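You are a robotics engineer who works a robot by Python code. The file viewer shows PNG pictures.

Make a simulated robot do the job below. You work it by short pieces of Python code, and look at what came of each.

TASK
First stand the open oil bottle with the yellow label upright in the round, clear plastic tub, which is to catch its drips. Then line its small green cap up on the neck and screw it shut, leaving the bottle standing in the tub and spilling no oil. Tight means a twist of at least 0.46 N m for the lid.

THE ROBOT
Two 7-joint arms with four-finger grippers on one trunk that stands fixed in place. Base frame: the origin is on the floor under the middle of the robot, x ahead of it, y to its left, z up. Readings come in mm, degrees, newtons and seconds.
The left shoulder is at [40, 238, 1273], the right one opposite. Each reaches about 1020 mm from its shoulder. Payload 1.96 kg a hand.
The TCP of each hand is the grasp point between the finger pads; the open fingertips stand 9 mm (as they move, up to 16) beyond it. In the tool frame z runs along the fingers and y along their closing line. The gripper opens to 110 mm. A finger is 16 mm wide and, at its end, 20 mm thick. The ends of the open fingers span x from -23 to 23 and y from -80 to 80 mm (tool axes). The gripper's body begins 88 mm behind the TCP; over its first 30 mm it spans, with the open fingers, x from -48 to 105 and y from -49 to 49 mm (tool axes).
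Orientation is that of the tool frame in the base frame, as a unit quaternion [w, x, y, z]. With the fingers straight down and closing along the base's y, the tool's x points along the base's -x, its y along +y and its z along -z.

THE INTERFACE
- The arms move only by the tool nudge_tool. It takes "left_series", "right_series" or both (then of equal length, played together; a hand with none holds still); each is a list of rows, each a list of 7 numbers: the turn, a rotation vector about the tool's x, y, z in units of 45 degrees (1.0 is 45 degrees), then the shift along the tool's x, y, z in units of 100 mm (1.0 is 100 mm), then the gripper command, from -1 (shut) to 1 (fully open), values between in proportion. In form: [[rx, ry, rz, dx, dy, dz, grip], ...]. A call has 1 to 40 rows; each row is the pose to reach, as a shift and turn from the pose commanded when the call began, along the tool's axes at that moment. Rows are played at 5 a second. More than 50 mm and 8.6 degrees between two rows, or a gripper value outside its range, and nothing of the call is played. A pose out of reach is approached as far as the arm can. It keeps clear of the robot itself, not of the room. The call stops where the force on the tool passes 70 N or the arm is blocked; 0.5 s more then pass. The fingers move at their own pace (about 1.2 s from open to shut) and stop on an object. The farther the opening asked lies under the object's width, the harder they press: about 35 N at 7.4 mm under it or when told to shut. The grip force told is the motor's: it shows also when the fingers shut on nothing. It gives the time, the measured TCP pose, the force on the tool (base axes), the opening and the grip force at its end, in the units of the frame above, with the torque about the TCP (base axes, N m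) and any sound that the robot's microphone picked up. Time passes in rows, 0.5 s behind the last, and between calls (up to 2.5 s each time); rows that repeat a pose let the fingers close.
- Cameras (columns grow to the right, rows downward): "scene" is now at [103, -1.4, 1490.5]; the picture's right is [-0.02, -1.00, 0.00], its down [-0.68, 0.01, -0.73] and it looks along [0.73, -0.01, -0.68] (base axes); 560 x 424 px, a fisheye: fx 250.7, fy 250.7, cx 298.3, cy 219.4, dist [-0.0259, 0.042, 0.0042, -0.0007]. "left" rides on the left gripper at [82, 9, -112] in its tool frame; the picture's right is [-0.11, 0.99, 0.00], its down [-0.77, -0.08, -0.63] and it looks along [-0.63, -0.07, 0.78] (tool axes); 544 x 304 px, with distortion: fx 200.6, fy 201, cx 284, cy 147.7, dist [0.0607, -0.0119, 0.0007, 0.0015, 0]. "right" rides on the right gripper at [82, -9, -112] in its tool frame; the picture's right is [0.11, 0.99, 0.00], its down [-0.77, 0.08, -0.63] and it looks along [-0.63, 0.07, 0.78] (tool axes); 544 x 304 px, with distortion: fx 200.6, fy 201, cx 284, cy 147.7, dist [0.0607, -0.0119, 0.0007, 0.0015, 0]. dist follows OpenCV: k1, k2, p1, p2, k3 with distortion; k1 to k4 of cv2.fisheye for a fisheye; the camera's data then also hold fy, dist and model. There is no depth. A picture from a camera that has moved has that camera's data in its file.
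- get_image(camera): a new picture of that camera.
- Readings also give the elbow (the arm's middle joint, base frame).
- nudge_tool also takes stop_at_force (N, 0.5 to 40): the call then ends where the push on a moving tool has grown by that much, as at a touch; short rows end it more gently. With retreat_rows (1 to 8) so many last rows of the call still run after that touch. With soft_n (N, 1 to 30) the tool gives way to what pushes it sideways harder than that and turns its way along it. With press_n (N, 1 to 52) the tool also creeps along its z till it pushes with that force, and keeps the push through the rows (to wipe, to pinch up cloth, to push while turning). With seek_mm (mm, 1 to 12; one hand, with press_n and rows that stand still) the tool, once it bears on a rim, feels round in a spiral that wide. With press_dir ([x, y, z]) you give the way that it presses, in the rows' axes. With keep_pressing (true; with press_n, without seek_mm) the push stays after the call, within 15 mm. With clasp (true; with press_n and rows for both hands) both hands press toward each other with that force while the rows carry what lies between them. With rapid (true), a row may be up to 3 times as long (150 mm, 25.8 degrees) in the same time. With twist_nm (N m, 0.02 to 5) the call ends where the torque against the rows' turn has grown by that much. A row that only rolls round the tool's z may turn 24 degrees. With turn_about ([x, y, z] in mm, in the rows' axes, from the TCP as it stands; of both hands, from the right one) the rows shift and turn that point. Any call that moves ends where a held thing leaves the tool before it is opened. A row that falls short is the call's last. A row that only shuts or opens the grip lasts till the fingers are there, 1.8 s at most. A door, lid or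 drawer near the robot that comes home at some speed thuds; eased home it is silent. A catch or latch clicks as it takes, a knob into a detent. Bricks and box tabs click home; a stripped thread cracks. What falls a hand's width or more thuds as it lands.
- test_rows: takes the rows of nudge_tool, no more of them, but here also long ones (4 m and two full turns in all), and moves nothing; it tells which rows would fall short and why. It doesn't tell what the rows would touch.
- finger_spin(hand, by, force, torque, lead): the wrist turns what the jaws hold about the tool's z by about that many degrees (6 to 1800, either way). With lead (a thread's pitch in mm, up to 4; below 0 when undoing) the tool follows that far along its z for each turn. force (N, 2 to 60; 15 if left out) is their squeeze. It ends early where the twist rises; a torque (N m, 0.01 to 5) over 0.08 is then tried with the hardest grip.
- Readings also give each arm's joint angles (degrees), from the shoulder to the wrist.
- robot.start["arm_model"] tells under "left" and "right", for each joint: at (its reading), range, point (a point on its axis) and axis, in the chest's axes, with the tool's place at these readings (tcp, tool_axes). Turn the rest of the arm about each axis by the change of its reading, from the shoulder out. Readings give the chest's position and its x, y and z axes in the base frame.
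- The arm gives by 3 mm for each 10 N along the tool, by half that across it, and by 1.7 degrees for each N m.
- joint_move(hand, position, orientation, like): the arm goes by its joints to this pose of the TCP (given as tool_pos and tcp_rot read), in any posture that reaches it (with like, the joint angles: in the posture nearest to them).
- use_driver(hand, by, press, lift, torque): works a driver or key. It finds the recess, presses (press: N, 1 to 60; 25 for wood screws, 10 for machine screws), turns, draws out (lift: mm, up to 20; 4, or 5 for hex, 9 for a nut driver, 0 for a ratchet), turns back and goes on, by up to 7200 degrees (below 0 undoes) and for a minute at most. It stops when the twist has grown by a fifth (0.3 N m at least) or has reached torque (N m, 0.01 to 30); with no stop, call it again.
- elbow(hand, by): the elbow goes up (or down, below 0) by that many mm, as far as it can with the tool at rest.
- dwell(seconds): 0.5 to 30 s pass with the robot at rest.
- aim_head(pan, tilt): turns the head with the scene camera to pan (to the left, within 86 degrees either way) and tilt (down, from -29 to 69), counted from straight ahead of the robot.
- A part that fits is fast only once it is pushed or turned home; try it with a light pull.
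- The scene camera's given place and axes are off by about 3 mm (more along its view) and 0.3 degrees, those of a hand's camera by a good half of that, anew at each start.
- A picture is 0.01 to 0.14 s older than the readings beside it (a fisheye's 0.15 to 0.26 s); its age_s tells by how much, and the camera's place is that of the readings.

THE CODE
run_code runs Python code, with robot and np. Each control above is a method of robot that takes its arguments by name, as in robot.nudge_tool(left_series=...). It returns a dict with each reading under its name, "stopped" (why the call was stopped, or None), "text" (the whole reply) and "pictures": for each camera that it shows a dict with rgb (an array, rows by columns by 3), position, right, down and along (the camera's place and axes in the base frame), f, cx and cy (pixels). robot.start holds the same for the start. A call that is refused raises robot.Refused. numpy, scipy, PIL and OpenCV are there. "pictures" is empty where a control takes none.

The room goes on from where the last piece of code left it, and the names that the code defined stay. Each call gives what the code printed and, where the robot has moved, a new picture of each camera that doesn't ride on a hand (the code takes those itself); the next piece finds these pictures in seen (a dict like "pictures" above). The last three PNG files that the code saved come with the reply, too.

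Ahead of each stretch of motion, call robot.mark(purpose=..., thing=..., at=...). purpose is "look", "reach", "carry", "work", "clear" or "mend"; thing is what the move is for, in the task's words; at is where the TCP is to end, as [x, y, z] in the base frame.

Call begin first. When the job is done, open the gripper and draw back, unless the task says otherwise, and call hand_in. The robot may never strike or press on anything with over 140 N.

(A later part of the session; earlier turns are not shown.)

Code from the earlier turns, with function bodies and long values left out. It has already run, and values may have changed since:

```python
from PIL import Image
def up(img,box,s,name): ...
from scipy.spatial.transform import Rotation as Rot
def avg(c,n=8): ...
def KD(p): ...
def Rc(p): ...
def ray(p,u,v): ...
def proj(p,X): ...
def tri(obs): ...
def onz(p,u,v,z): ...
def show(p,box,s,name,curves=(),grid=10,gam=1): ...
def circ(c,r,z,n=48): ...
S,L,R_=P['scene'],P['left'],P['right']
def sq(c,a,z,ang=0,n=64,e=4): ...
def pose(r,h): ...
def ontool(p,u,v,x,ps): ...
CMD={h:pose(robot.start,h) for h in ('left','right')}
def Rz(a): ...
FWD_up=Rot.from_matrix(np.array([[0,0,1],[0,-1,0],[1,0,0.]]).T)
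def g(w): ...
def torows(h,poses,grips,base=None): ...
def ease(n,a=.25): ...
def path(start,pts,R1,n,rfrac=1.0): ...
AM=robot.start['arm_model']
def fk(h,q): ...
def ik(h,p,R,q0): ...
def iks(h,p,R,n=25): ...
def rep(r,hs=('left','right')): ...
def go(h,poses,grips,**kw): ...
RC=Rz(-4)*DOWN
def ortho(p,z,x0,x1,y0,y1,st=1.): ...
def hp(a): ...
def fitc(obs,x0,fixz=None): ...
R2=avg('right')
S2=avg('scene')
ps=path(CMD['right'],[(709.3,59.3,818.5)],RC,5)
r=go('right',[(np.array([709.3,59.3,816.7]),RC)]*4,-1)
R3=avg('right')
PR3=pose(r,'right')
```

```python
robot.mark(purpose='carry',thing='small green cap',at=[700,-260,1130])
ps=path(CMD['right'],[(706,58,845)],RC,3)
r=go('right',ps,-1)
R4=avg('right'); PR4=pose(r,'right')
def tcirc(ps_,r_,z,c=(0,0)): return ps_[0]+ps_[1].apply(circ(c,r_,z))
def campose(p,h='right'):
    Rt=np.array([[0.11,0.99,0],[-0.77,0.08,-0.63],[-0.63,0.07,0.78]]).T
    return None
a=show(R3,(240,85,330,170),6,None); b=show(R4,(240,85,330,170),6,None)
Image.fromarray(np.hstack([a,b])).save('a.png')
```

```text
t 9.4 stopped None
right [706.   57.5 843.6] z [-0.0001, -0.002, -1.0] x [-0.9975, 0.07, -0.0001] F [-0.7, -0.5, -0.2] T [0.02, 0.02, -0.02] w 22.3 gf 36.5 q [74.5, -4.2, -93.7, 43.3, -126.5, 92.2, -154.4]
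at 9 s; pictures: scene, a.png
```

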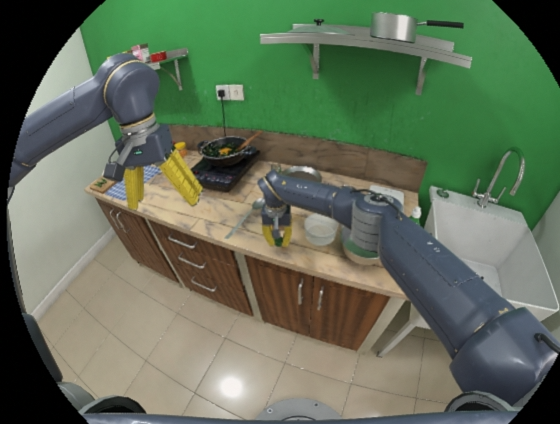

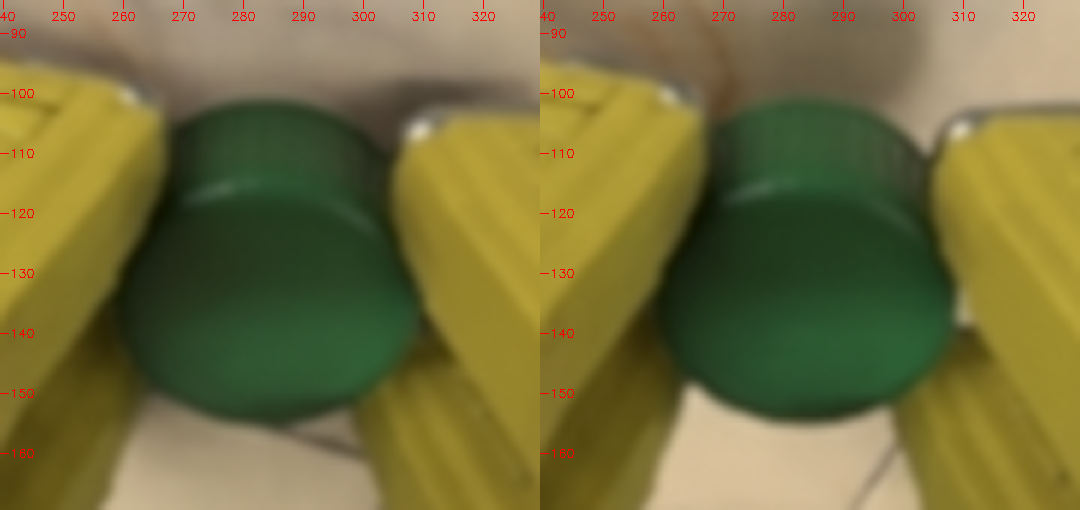

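```python
ps=path(CMD['right'],[(700,42,935),(702,-100,1060),(725,-280,1125)],RC,15)
print(robot.test_rows(right_series=torows('right',ps,-1))['text'])
r=go('right',ps,-1)
R5=avg('right'); PR5=pose(r,'right'); S5=avg('scene'); L5=avg('left')
cv=[sq((819,59),40,z,-4,e=3.3) for z in (861,931)]+[circ((761,-98),62,857),circ((761,-98),57,799.5),circ((819,59),15,1068)]
show(R5,(300,10,500,200),5,'a.png',cv)
show(S5,(250,155,350,255),9,'b.png',cv)
show(L5,(185,105,285,225),8,'c.png',cv);
```

```text
every row is in reach
t 13.7 stopped None
right [ 722.7 -279.4 1124.2] z [0.0078, -0.0043, -1.0] x [-0.9969, 0.0779, -0.0082] F [-0.7, -0.7, 0.3] T [0.02, -0.01, 0.01] w 21.9 gf 37.1 q [112.5, 29.1, -123.1, 68.9, -91.7, 93.1, -172.1]
at 14 s; pictures: scene, a.png, b.png, c.png
```

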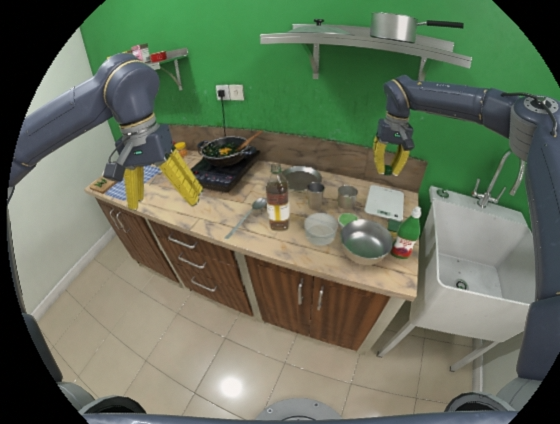

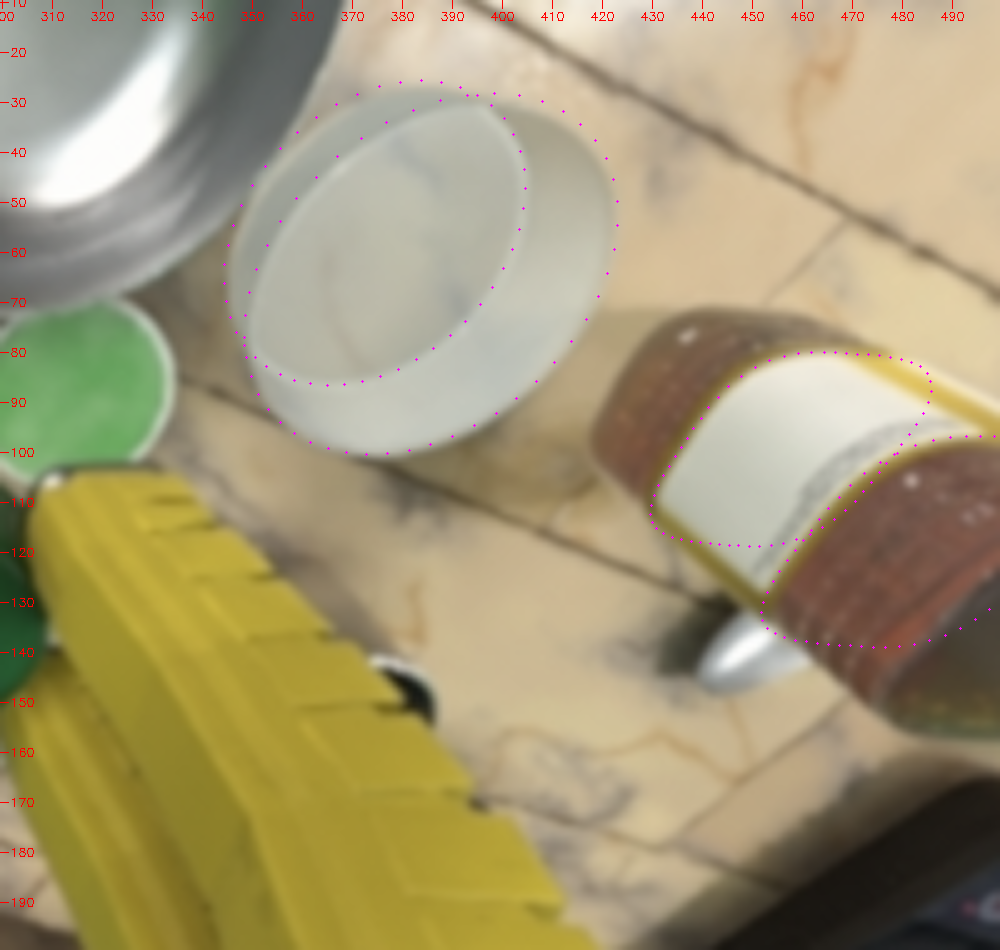

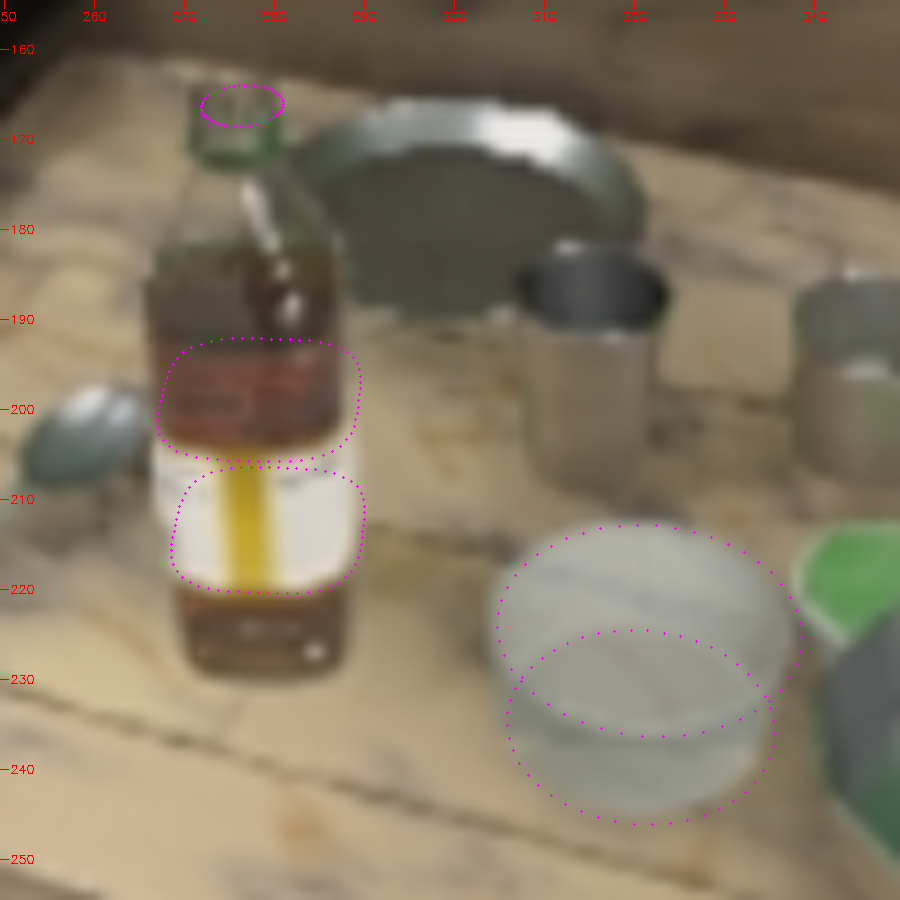

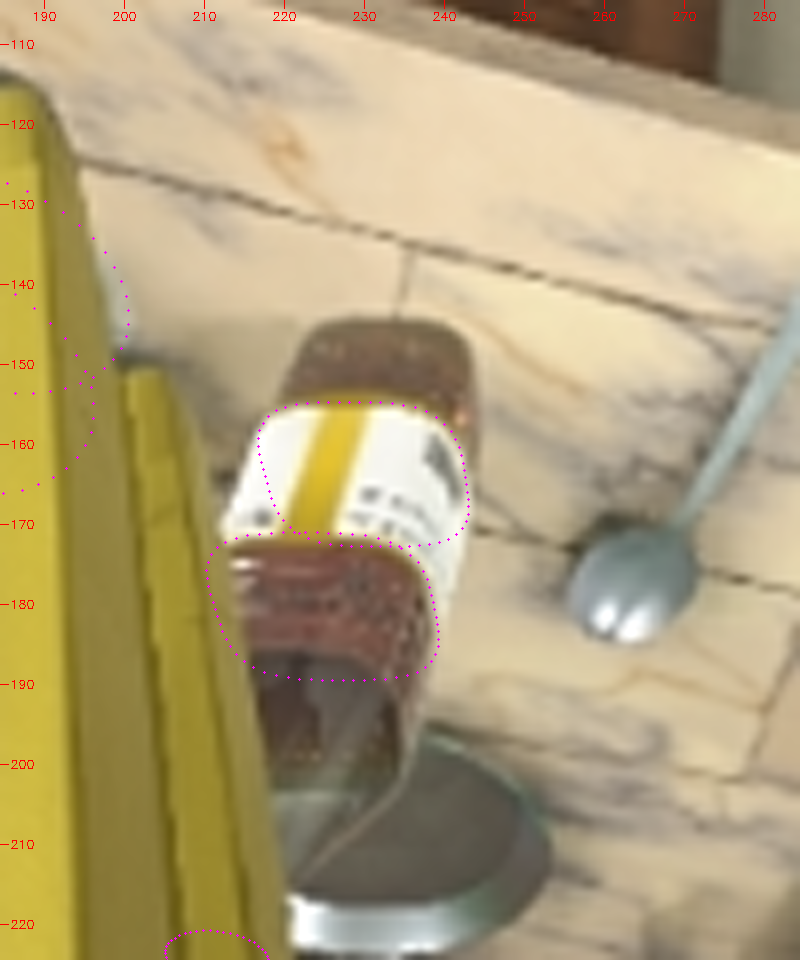

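```python
q0=np.array(AM['left']['at']); p0=fk('left',q0)[0]
def Ry(a): return Rot.from_euler('y',a,degrees=True)
for pp,yaw,pit in (((600,100,1060),-20,0),((600,110,1060),-30,10),((590,120,1080),-35,15),((620,90,1030),-20,15),((620,90,1030),-15,25),((600,110,1060),-30,25),((640,75,1000),-4,0),((600,90,1050),-20,30)):
  for qs in ([60,35,-78,110,-30,-50,-80.],[45,25,-70,110,-20,-60,-75.],[75,40,-88,110,-40,-60,-80.]):
    q1,e=ik('left',np.array(pp,float),Rz(yaw)*Ry(pit)*FWD_up,np.array(qs))
    T=np.array([fk('left',q0+(q1-q0)*s)[0] for s in np.linspace(0,1,21)])
    d=np.array(pp)-p0; d=d/np.linalg.norm(d)
    print(pp,yaw,pit,q1.round(),round(e,1),'dev',np.linalg.norm(np.cross(T-p0,d),axis=1).max().round(),'len',np.linalg.norm(np.diff(T,axis=0),axis=1).sum().round(),T.min(0).round(),T.max(0).round())
```

```text
(600, 100, 1060) -20 0 [ 47.  42. -76. 129. -11. -71. -77.] 0.0 dev 204.0 len 559.0 [ 454.  -21. 1060.] [ 600.  255. 1221.]
(600, 100, 1060) -20 0 [ 43.  41. -71. 129. -11. -69. -82.] 0.0 dev 209.0 len 570.0 [ 451.  -23. 1060.] [ 600.  255. 1221.]
(600, 100, 1060) -20 0 [ 55.  43. -86. 129. -11. -76. -69.] 0.0 dev 195.0 len 542.0 [ 459.  -18. 1060.] [ 600.  255. 1221.]
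(600, 110, 1060) -30 10 [ 61.  50. -86. 130.   1. -58. -80.] 0.0 dev 189.0 len 521.0 [ 441.    8. 1060.] [ 600.  255. 1221.]
(600, 110, 1060) -30 10 [ 56.  49. -79. 130.   4. -57. -87.] 0.0 dev 196.0 len 537.0 [ 437.    6. 1060.] [ 600.  255. 1221.]
(600, 110, 1060) -30 10 [ 69.  50. -96. 130.  -2. -61. -72.] 0.0 dev 180.0 len 501.0 [ 446.   10. 1060.] [ 600.  255. 1221.]
(590, 120, 1080) -35 15 [ 71.  54. -92. 132.  10. -52. -84.] 0.0 dev 185.0 len 502.0 [ 429.   24. 1080.] [ 590.  255. 1221.]
(590, 120, 1080) -35 15 [ 65.  54. -84. 132.  14. -52. -92.] 0.0 dev 194.0 len 523.0 [ 424.   22. 1080.] [ 590.  255. 1230.]
(590, 120, 1080) -35 15 [  80.   53. -103.  132.    5.  -52.  -75.] 0.0 dev 176.0 len 478.0 [ 434.   25. 1080.] [ 590.  255. 1221.]
(620, 90, 1030) -20 15 [ 56.  41. -81. 127.  12. -77. -80.] 0.0 dev 227.0 len 621.0 [ 446.  -26. 1030.] [ 624.  255. 1228.]
(620, 90, 1030) -20 15 [ 51.  40. -74. 127.  13. -76. -86.] 0.0 dev 233.0 len 638.0 [ 443.  -28. 1030.] [ 625.  255. 1237.]
(620, 90, 1030) -20 15 [ 64.  41. -90. 127.  11. -78. -72.] 0.0 dev 218.0 len 601.0 [ 449.  -25. 1030.] [ 623.  255. 1221.]
(620, 90, 1030) -15 25 [ 61.  38. -80. 127.  31. -91. -78.] 0.0 dev 257.0 len 693.0 [ 438.  -37. 1030.] [ 633.  255. 1268.]
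(620, 90, 1030) -15 25 [ 54.  36. -72. 127.  32. -91. -84.] 0.0 dev 266.0 len 718.0 [ 436.  -38. 1030.] [ 636.  255. 1281.]
(620, 90, 1030) -15 25 [ 69.  38. -90. 127.  31. -90. -70.] 0.0 dev 248.0 len 668.0 [ 439.  -37. 1030.] [ 630.  255. 1253.]
(600, 110, 1060) -30 25 [ 76.  49. -94. 131.  28. -64. -86.] 0.0 dev 216.0 len 582.0 [ 424.    2. 1060.] [ 602.  255. 1245.]
(600, 110, 1060) -30 25 [ 67.  48. -83. 131.  32. -66. -93.] 0.0 dev 226.0 len 610.0 [ 421.    1. 1060.] [ 605.  255. 1263.]
(600, 110, 1060) -30 25 [  84.   48. -105.  131.   24.  -63.  -77.] 0.0 dev 207.0 len 556.0 [ 426.    2. 1060.] [ 600.  255. 1226.]
(640, 75, 1000) -4 0 [ 36.  27. -67. 115. -17. -83. -79.] 0.0 dev 244.0 len 673.0 [ 462.  -68. 1000.] [ 649.  255. 1221.]
(640, 75, 1000) -4 0 [ 35.  26. -66. 115. -18. -81. -81.] 0.0 dev 246.0 len 677.0 [ 462.  -69. 1000.] [ 649.  255. 1221.]
(640, 75, 1000) -4 0 [ 42.  29. -75. 115. -14. -88. -71.] 0.0 dev 235.0 len 657.0 [ 462.  -63. 1000.] [ 651.  255. 1221.]
(600, 90, 1050) -20 30 [ 72.  41. -87. 131.  41. -87. -77.] 0.0 dev 253.0 len 673.0 [ 424.  -31. 1050.] [ 612.  255. 1277.]
(600, 90, 1050) -20 30 [ 63.  40. -77. 131.  43. -90. -84.] 0.0 dev 263.0 len 704.0 [ 423.  -31. 1050.] [ 616.  255. 1295.]
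(600, 90, 1050) -20 30 [ 80.  40. -98. 131.  39. -85. -70.] 0.0 dev 244.0 len 648.0 [ 425.  -33. 1050.] [ 607.  255. 1260.]
at 14 s; pictures: none, as the robot has not moved
```

```python
pp=np.array([620,115,1040.]); RR=Rz(-27)*FWD_up
q1,e=ik('left',pp,RR,np.array([70,40,-88,110,-40,-60,-80.]))
T=np.array([fk('left',q0+(q1-q0)*s)[0] for s in np.linspace(0,1,21)]); d=(pp-p0)/np.linalg.norm(pp-p0)
dev=np.linalg.norm(np.cross(T-p0,d),axis=1).max(); print(q1,dev,T.min(0),T.max(0))
def wq(R): q=R.as_quat(); return [float(q[3]),float(q[0]),float(q[1]),float(q[2])]
assert dev<195
robot.mark(purpose='reach',thing='oil bottle with the yellow label',at=[821,59,935])
r=robot.joint_move(hand='left',position=pp.tolist(),orientation=wq(RR),like=q1.tolist()); rep(r)
assert not r['stopped']
CMD['left']=(pp,RR)
RB=Rz(-4)*FWD_up
ps=path(CMD['left'],[(690,76,965),(740,65,940)],RB,8)
print(robot.test_rows(left_series=torows('left',ps,1))['text'])
```

```text
[ 56.89  47.5  -88.35 122.71 -21.31 -58.6  -65.41] 167.7185161635192 [ 462.4    10.67 1040.  ] [ 620.   255.2 1221. ]
t 18.9 stopped None
left [ 619.1  115.5 1039.5] z [0.8911, -0.4539, -0.0014] x [0.0014, -0.0003, 1.0] F [-0.7, 0.6, -0.5] T [0.03, -0.04, -0.04] w 110.0 gf 0.0 q [55.2, 47.5, -85.9, 122.7, -20.9, -57.3, -67.5]
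right [ 722.8 -279.4 1124. ] z [0.0078, -0.0043, -1.0] x [-0.9969, 0.0779, -0.0082] F [0.9, 1.2, -0.3] T [0.0, -0.03, 0.01] w 21.9 gf 37.2 q [112.4, 29.1, -123.1, 68.8, -91.7, 93.2, -172.2]
every row is in reach
at 19 s; pictures: scene
```

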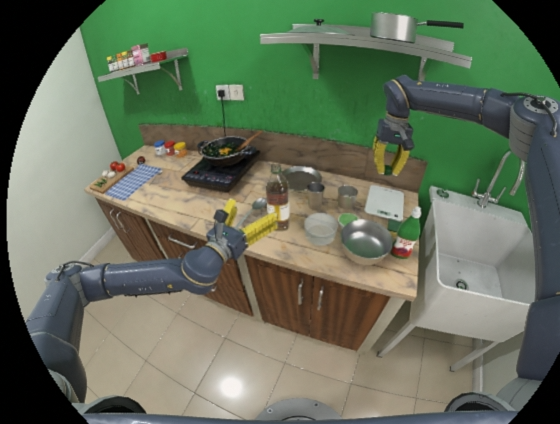

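```python
L6=avg('left',16); R6=avg('right',16)
cv=[sq((819,59),40,z,-4,e=3.3) for z in (861,931)]+[circ((762,-98),62,857),circ((762,-98),57,799.5),circ((819,59),15,1066,24)]
show(L6,(0,0,544,304),2,'a.png',cv,grid=50)
u,v=proj(L6,[819,59,1040])[0].astype(int); print(u,v)
show(L6,(u-45,max(0,v-40),u+45,v+60),10,'b.png',cv)
u,v=proj(R6,[819,59,1040])[0].astype(int); print(u,v)
show(R6,(430,60,544,220),6,'c.png',cv);
```

```text
256 59
551 165
at 19 s; pictures: a.png, b.png, c.png
```

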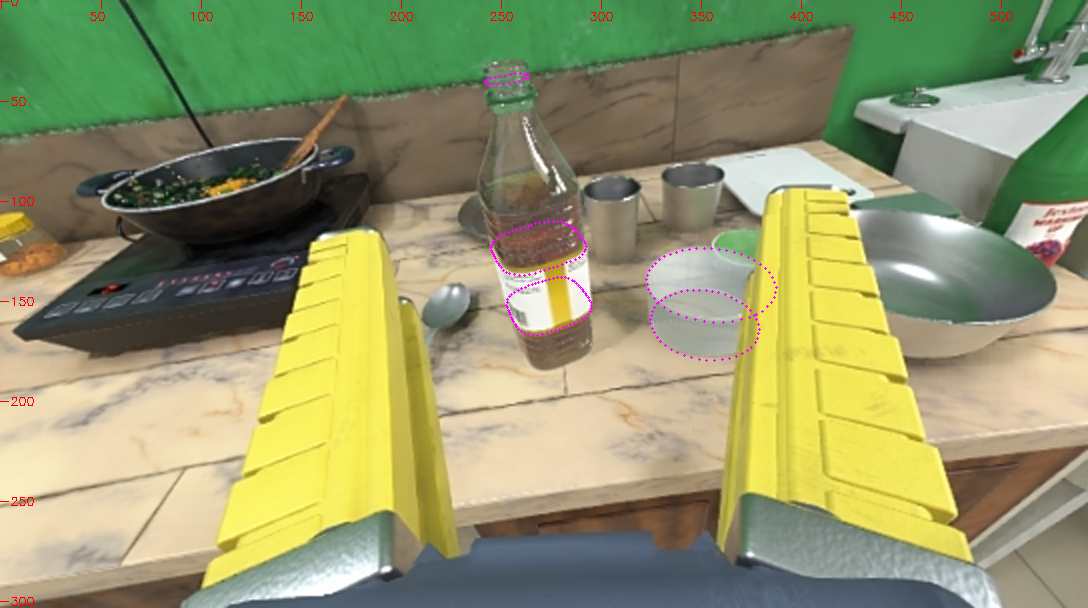

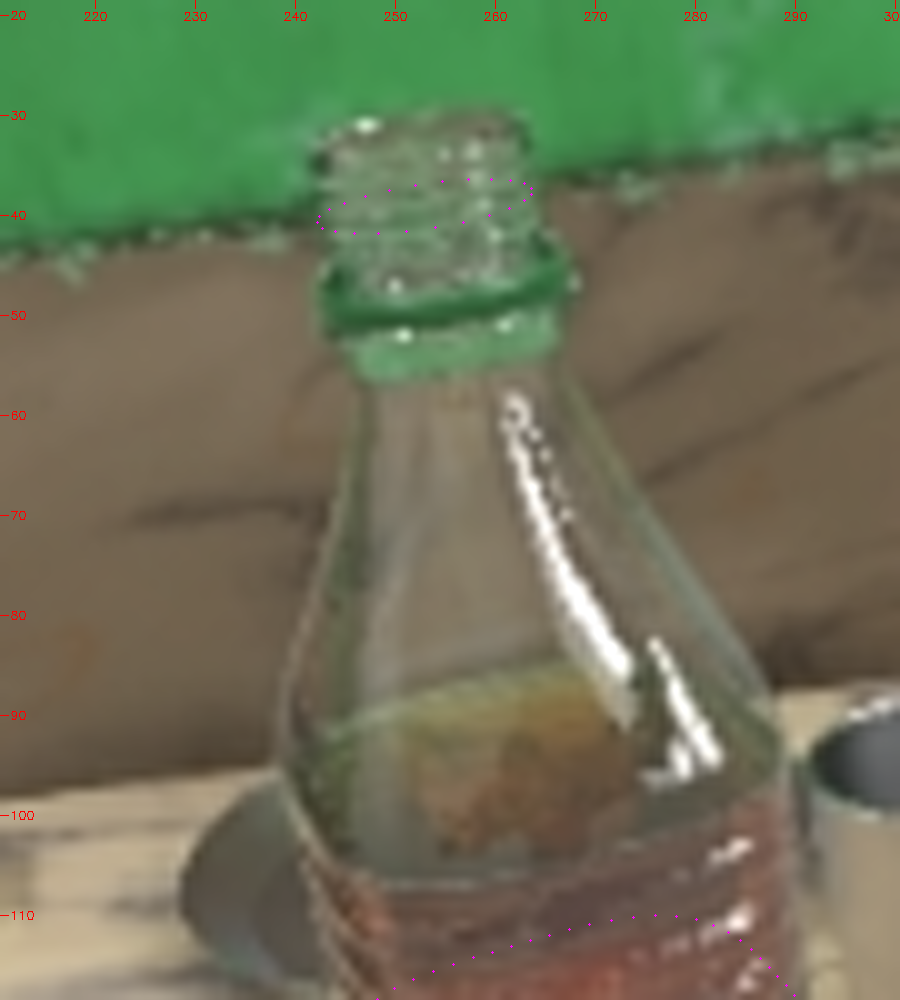

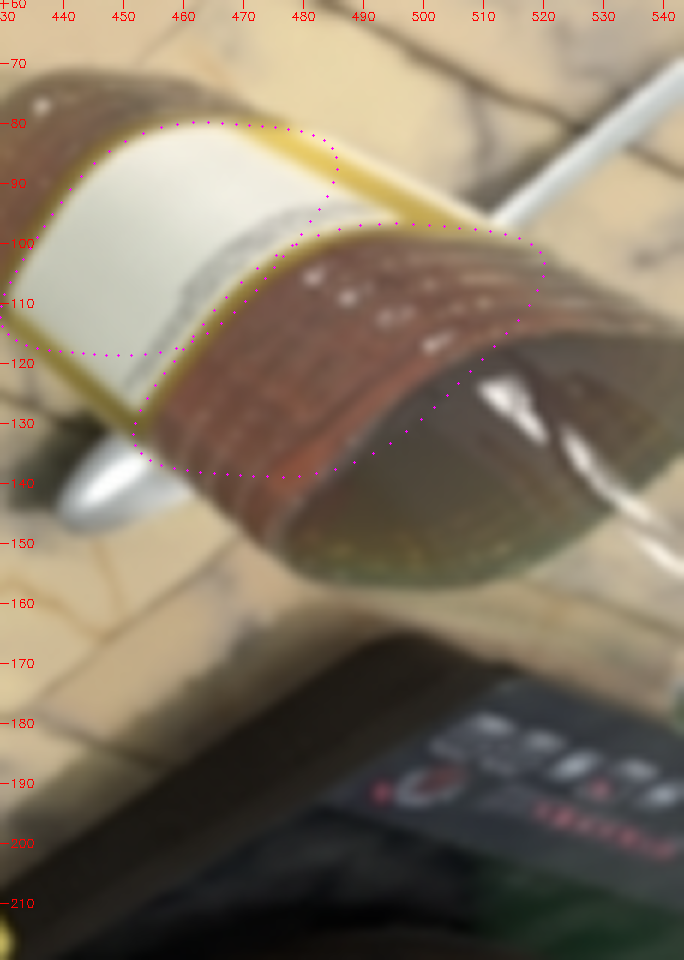

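```python
def onaxis(p,u,v,c):
    o,d=ray(p,u,v); t=((np.array(c)-o[:2])@d[:2])/(d[:2]@d[:2]); return o+t*d
print('top',onaxis(L6,252.3,32.6,(819,59)),'ring',onaxis(L6,255,47,(819,59)),'oil',onaxis(L6,264,95,(819,59)))
B0=np.array([820.,59,930]); ax=RB.as_matrix()[:,2]
ps=path(CMD['left'],[B0-125*ax+[0,6,30],B0-70*ax+[0,0,3],B0-35*ax,B0],RB,14,rfrac=.55)
print(robot.test_rows(left_series=torows('left',ps,1))['text'])
robot.mark(purpose='reach',thing='oil bottle with the yellow label',at=B0.tolist())
r=go('left',ps,1)
L7=avg('left'); R7=avg('right')
show(L7,(0,0,544,304),2,'a.png',cv,grid=50)
show(R7,(330,0,544,180),5,'c.png',cv);
```

```text
top [ 818.8    58.39 1073.63] ring [ 818.77   58.31 1056.01] oil [818.66  57.97 983.98]
every row is in reach
t 22.1 stopped None
left [819.   59.1 930.5] z [0.9976, -0.0692, -0.0] x [-0.0, -0.0014, 1.0] F [-0.1, 0.3, -0.2] T [-0.01, 0.01, -0.04] w 110.0 gf 0.1 q [53.7, 17.5, -81.7, 73.9, -24.2, -63.6, -57.6]
at 22 s; pictures: scene, a.png, c.png
```

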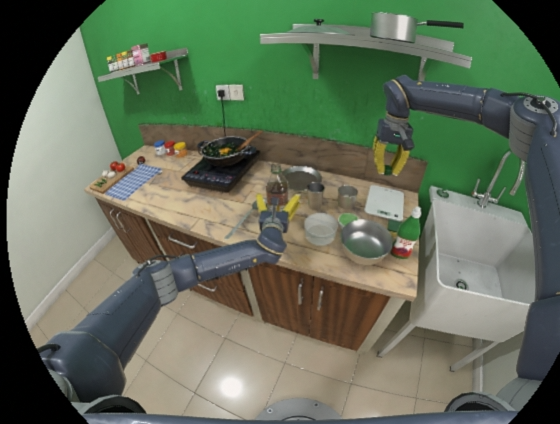

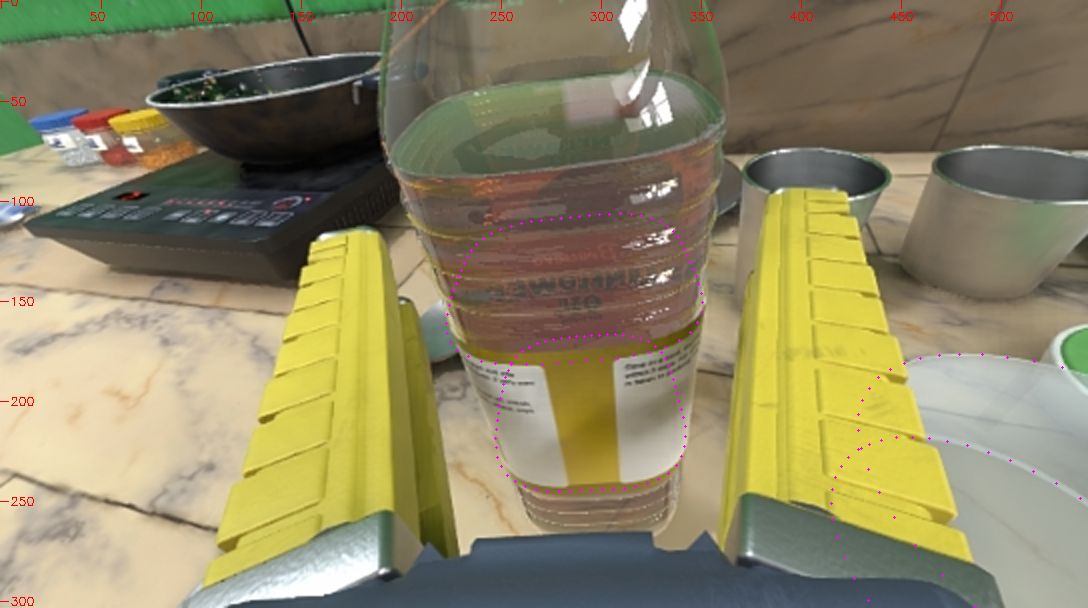

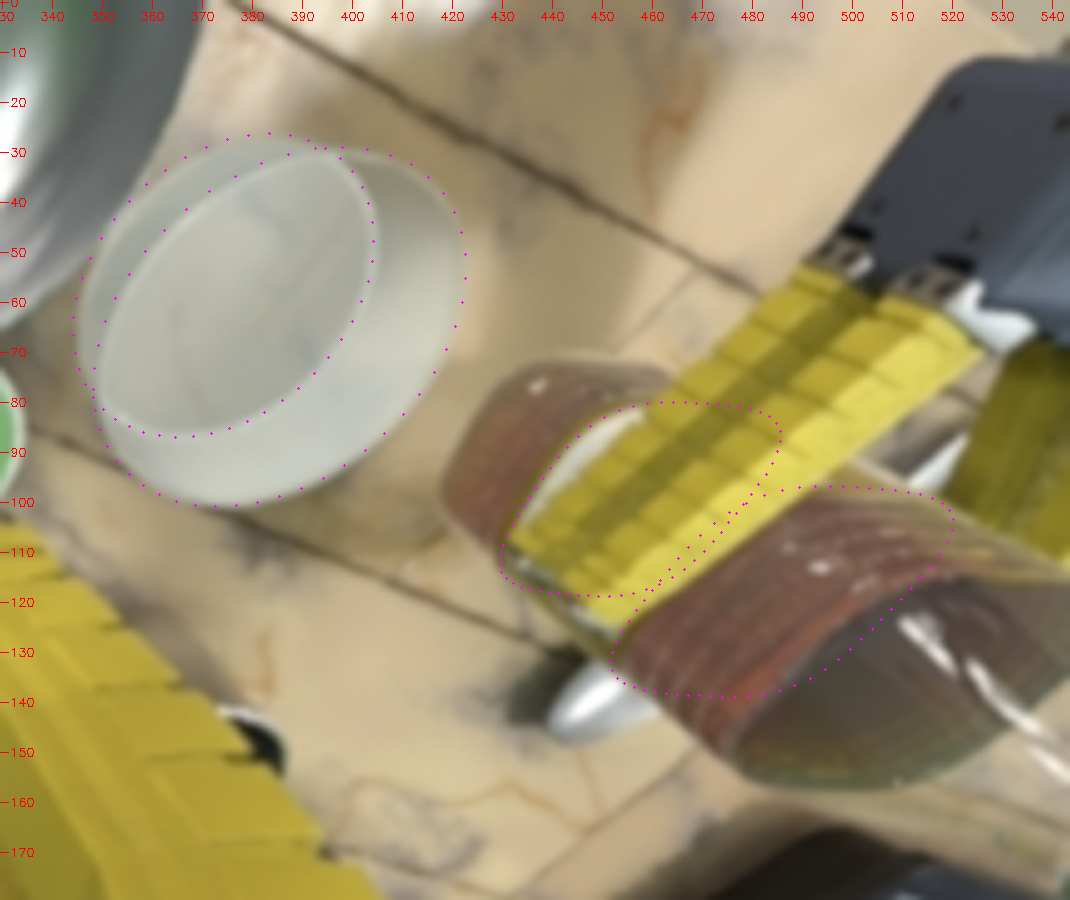

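```python
r=go('left',[CMD['left']],g(55))
L8=avg('left'); R8=avg('right'); PL8=pose(r,'left')
show(L8,(0,0,544,304),2,'a.png',cv,grid=50)
show(R8,(330,0,544,180),5,'c.png',cv);
```

```text
t 23.1 stopped None
left [819.4  58.7 930.8] z [0.9973, -0.0735, -0.0014] x [0.0014, -0.0001, 1.0] F [2.1, -0.6, 0.4] T [-0.03, 0.0, -0.05] w 76.2 gf 33.9 q [53.8, 17.5, -81.8, 73.9, -24.2, -63.5, -57.7]
at 23 s; pictures: scene, a.png, c.png
```

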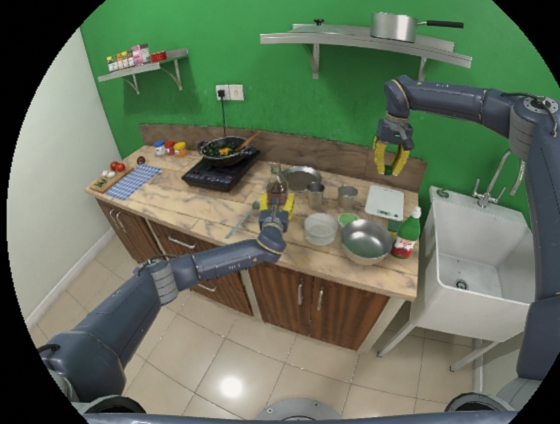

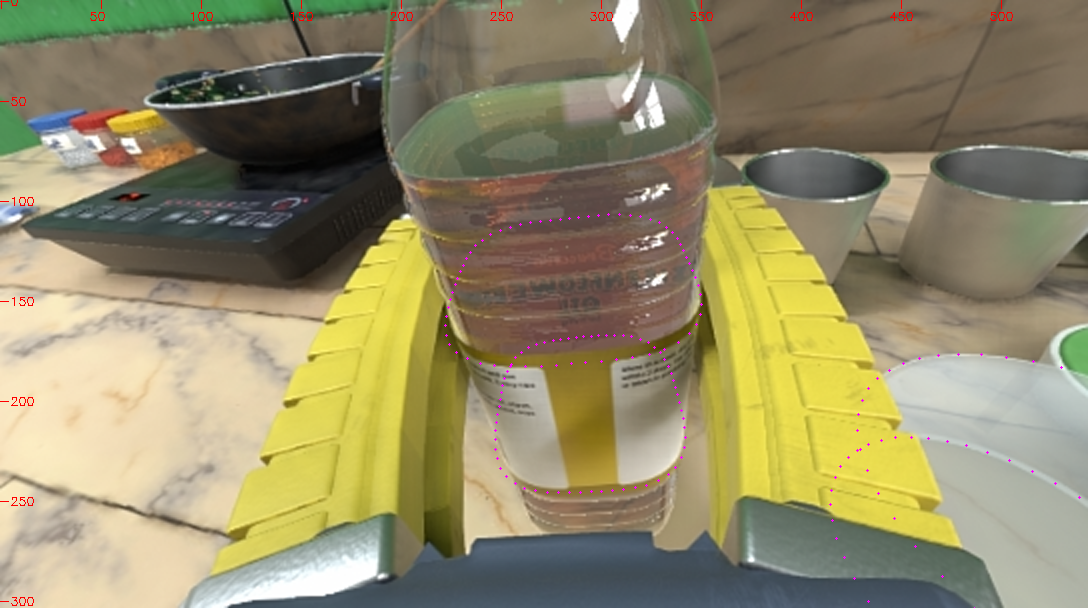

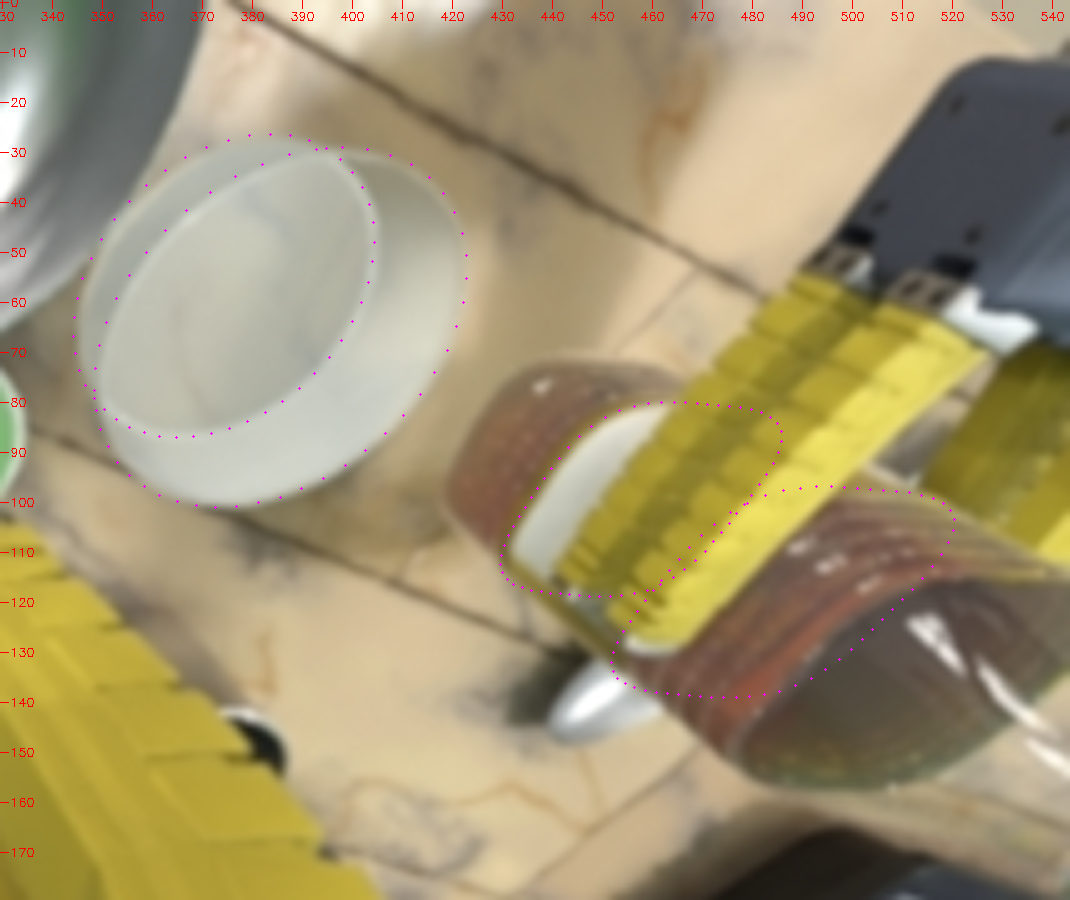

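```python
GB=g(55)
robot.mark(purpose='carry',thing='oil bottle with the yellow label',at=[761,-98,932])
RT=Rz(-16)*FWD_up
ps=path(CMD['left'],[B0+[0,0,28]],RB,4)
ps2=path(ps[-1],[B0+[-8,-20,78],(785,-40,1020),(761,-97.5,1008)],RT,14)
print(robot.test_rows(left_series=torows('left',ps+ps2+[(np.array([761,-97.5,930]),RT)],GB))['text'])
r=go('left',ps,GB)
L9=avg('left'); R9=avg('right')
a=show(L8,(180,0,380,280),3,None); b=show(L9,(180,0,380,280),3,None)
Image.fromarray(np.hstack([a,b])).save('a.png')
```

```text
every row is in reach
t 24.4 stopped None
left [820.1  59.  957.4] z [0.9975, -0.0707, -0.0043] x [0.0041, -0.003, 1.0] F [0.5, -0.1, -9.1] T [-0.01, -0.01, 0.0] w 76.2 gf 33.3 q [55.0, 18.7, -80.5, 77.8, -20.5, -64.9, -61.4]
at 24 s; pictures: scene, a.png
```

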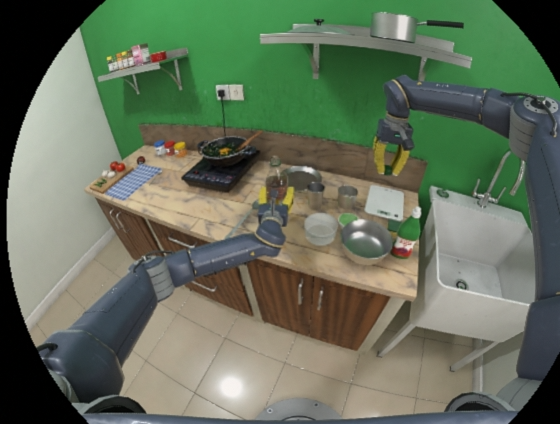

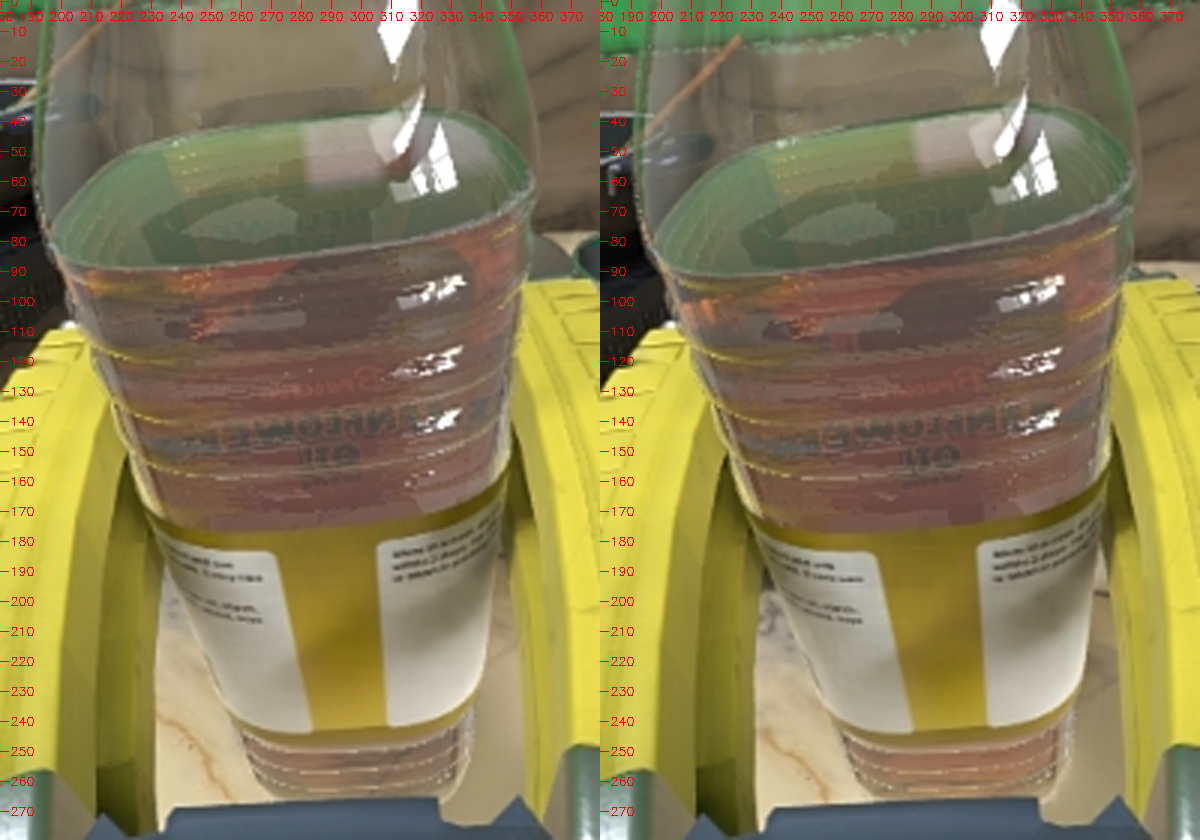

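```python
r=go('left',ps2,GB)
L10=avg('left'); R10=avg('right'); S10=avg('scene'); PL10=pose(r,'left')
bc=(PL10[0]+PL10[1].apply([0,0,2]))[:2]; dz=PL10[0][2]-930.6; print(bc,dz)
cv=[sq(bc,40,z+dz,-16,e=3.3) for z in (805,861,931)]+[circ((762,-98),62,857),circ((762,-98),57,799.5)]
show(L10,(0,0,544,304),2,'a.png',cv,grid=50)
show(R10,(320,0,544,180),5,'b.png',cv)
show(S10,(280,130,380,260),7,'c.png',cv);
```

```text
t 27.4 stopped None
left [ 760.9  -97.6 1007.3] z [0.9624, -0.2717, -0.0018] x [0.001, -0.003, 1.0] F [0.0, 0.9, -8.1] T [0.02, -0.01, 0.01] w 76.2 gf 33.5 q [57.3, 10.0, -82.7, 84.3, -15.2, -66.8, -69.3]
[762.82 -98.14] 76.69999999999993
at 27 s; pictures: scene, a.png, b.png, c.png
```

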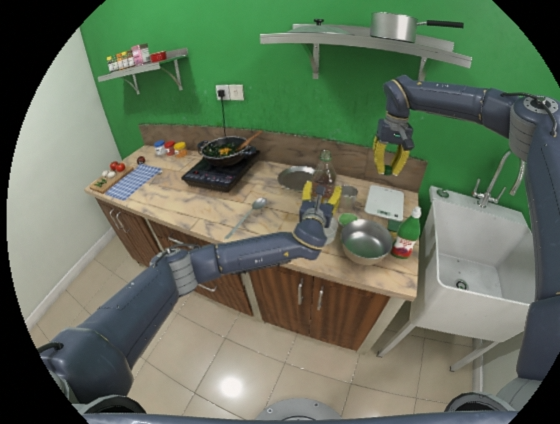

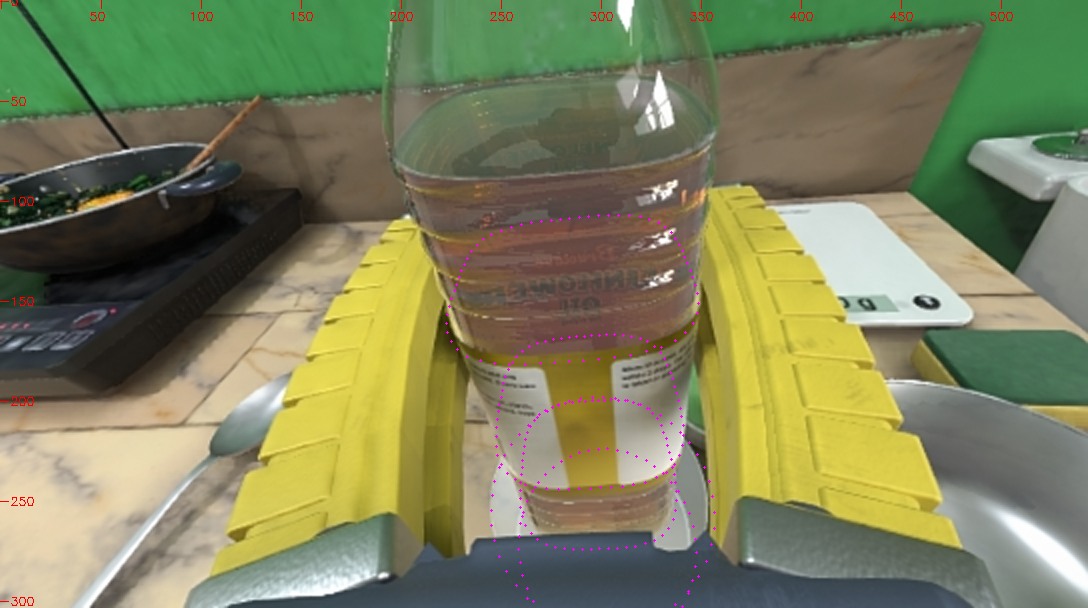

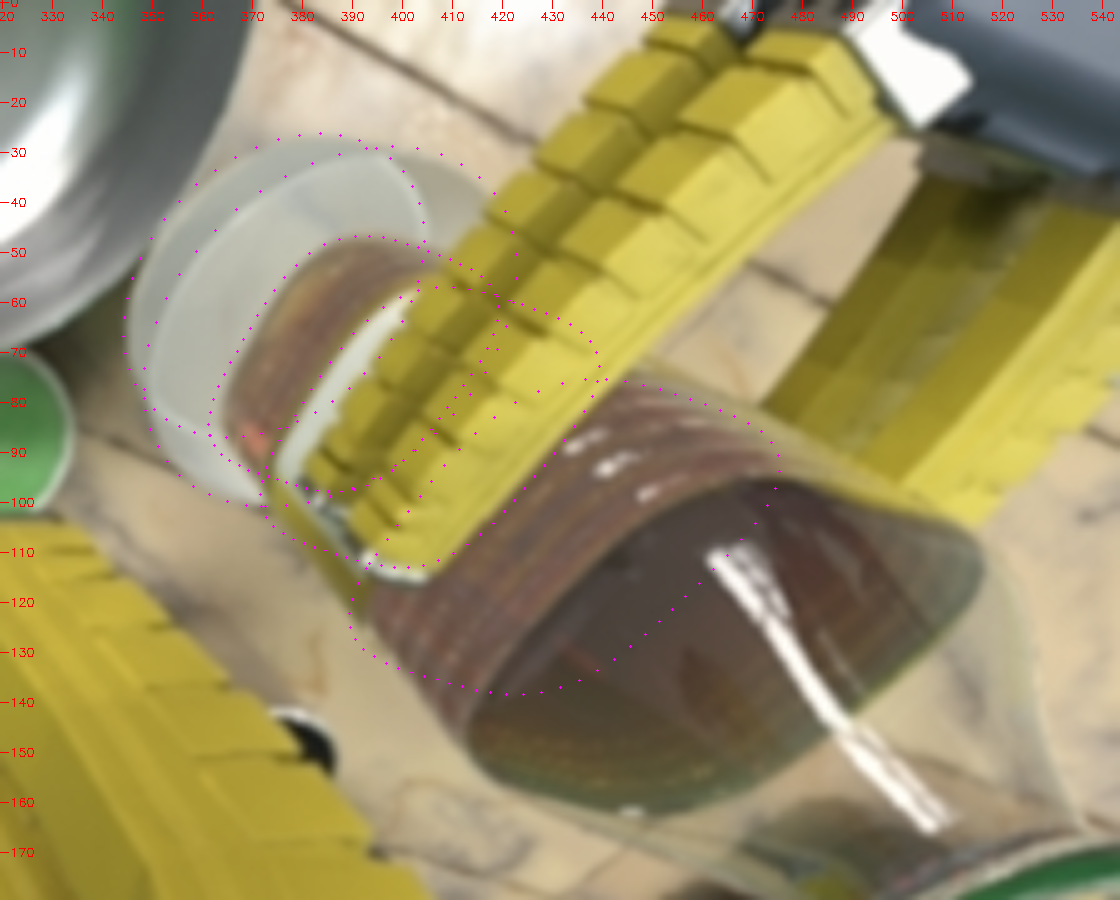

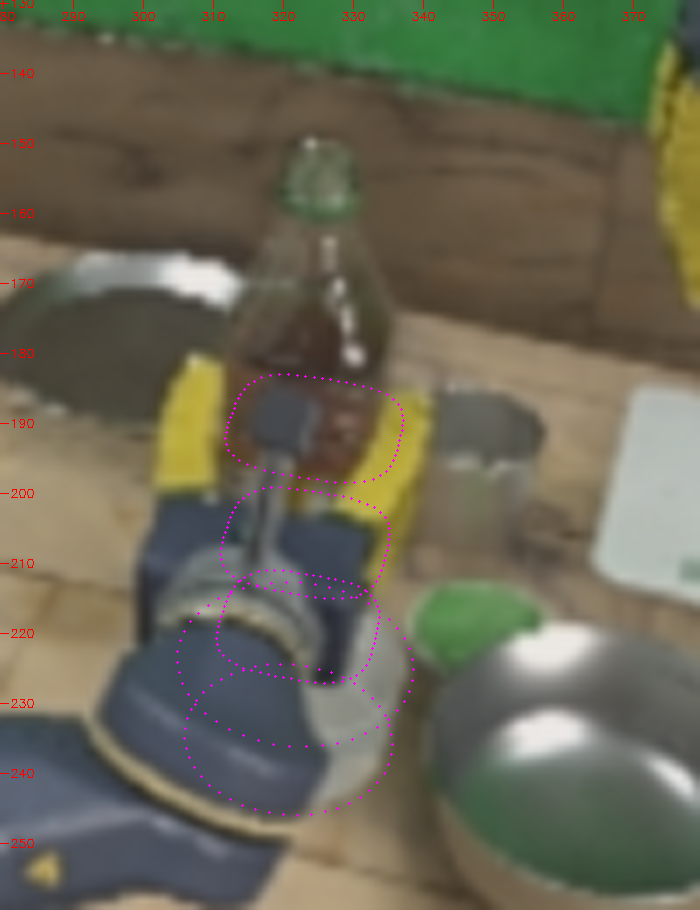

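```python
ps=path(CMD['left'],[(760.5,-97.7,931)],RT,16)
r=go('left',ps,GB,stop_at_force=9)
L11=avg('left'); R11=avg('right'); S11=avg('scene'); PL11=pose(r,'left')
bc=(PL11[0]+PL11[1].apply([0,0,2]))[:2]; dz=PL11[0][2]-930.6; print(bc,dz)
cv=[sq(bc,40,z+dz,-16,e=3.3) for z in (805,861,931)]+[circ((762,-98),62,857),circ((762,-98),57,799.5),circ(bc,14,1073.6+dz,24),circ(bc,17,1056+dz,24)]
show(L11,(0,0,544,304),2,'a.png',cv,grid=50)
show(R11,(320,0,544,180),5,'b.png',cv)
show(S11,(280,130,380,260),7,'c.png',cv);
```

```text
t 31.3 stopped None
left [760.4 -98.5 934.4] z [0.9612, -0.276, 0.0022] x [-0.0034, -0.0038, 1.0] F [-1.0, 0.5, -1.1] T [-0.04, 0.04, 0.01] w 76.2 gf 33.7 q [53.2, 8.1, -85.5, 75.7, -25.4, -63.1, -61.1]
[762.32 -99.05] 3.7999999999999545
at 31 s; pictures: scene, a.png, b.png, c.png
```

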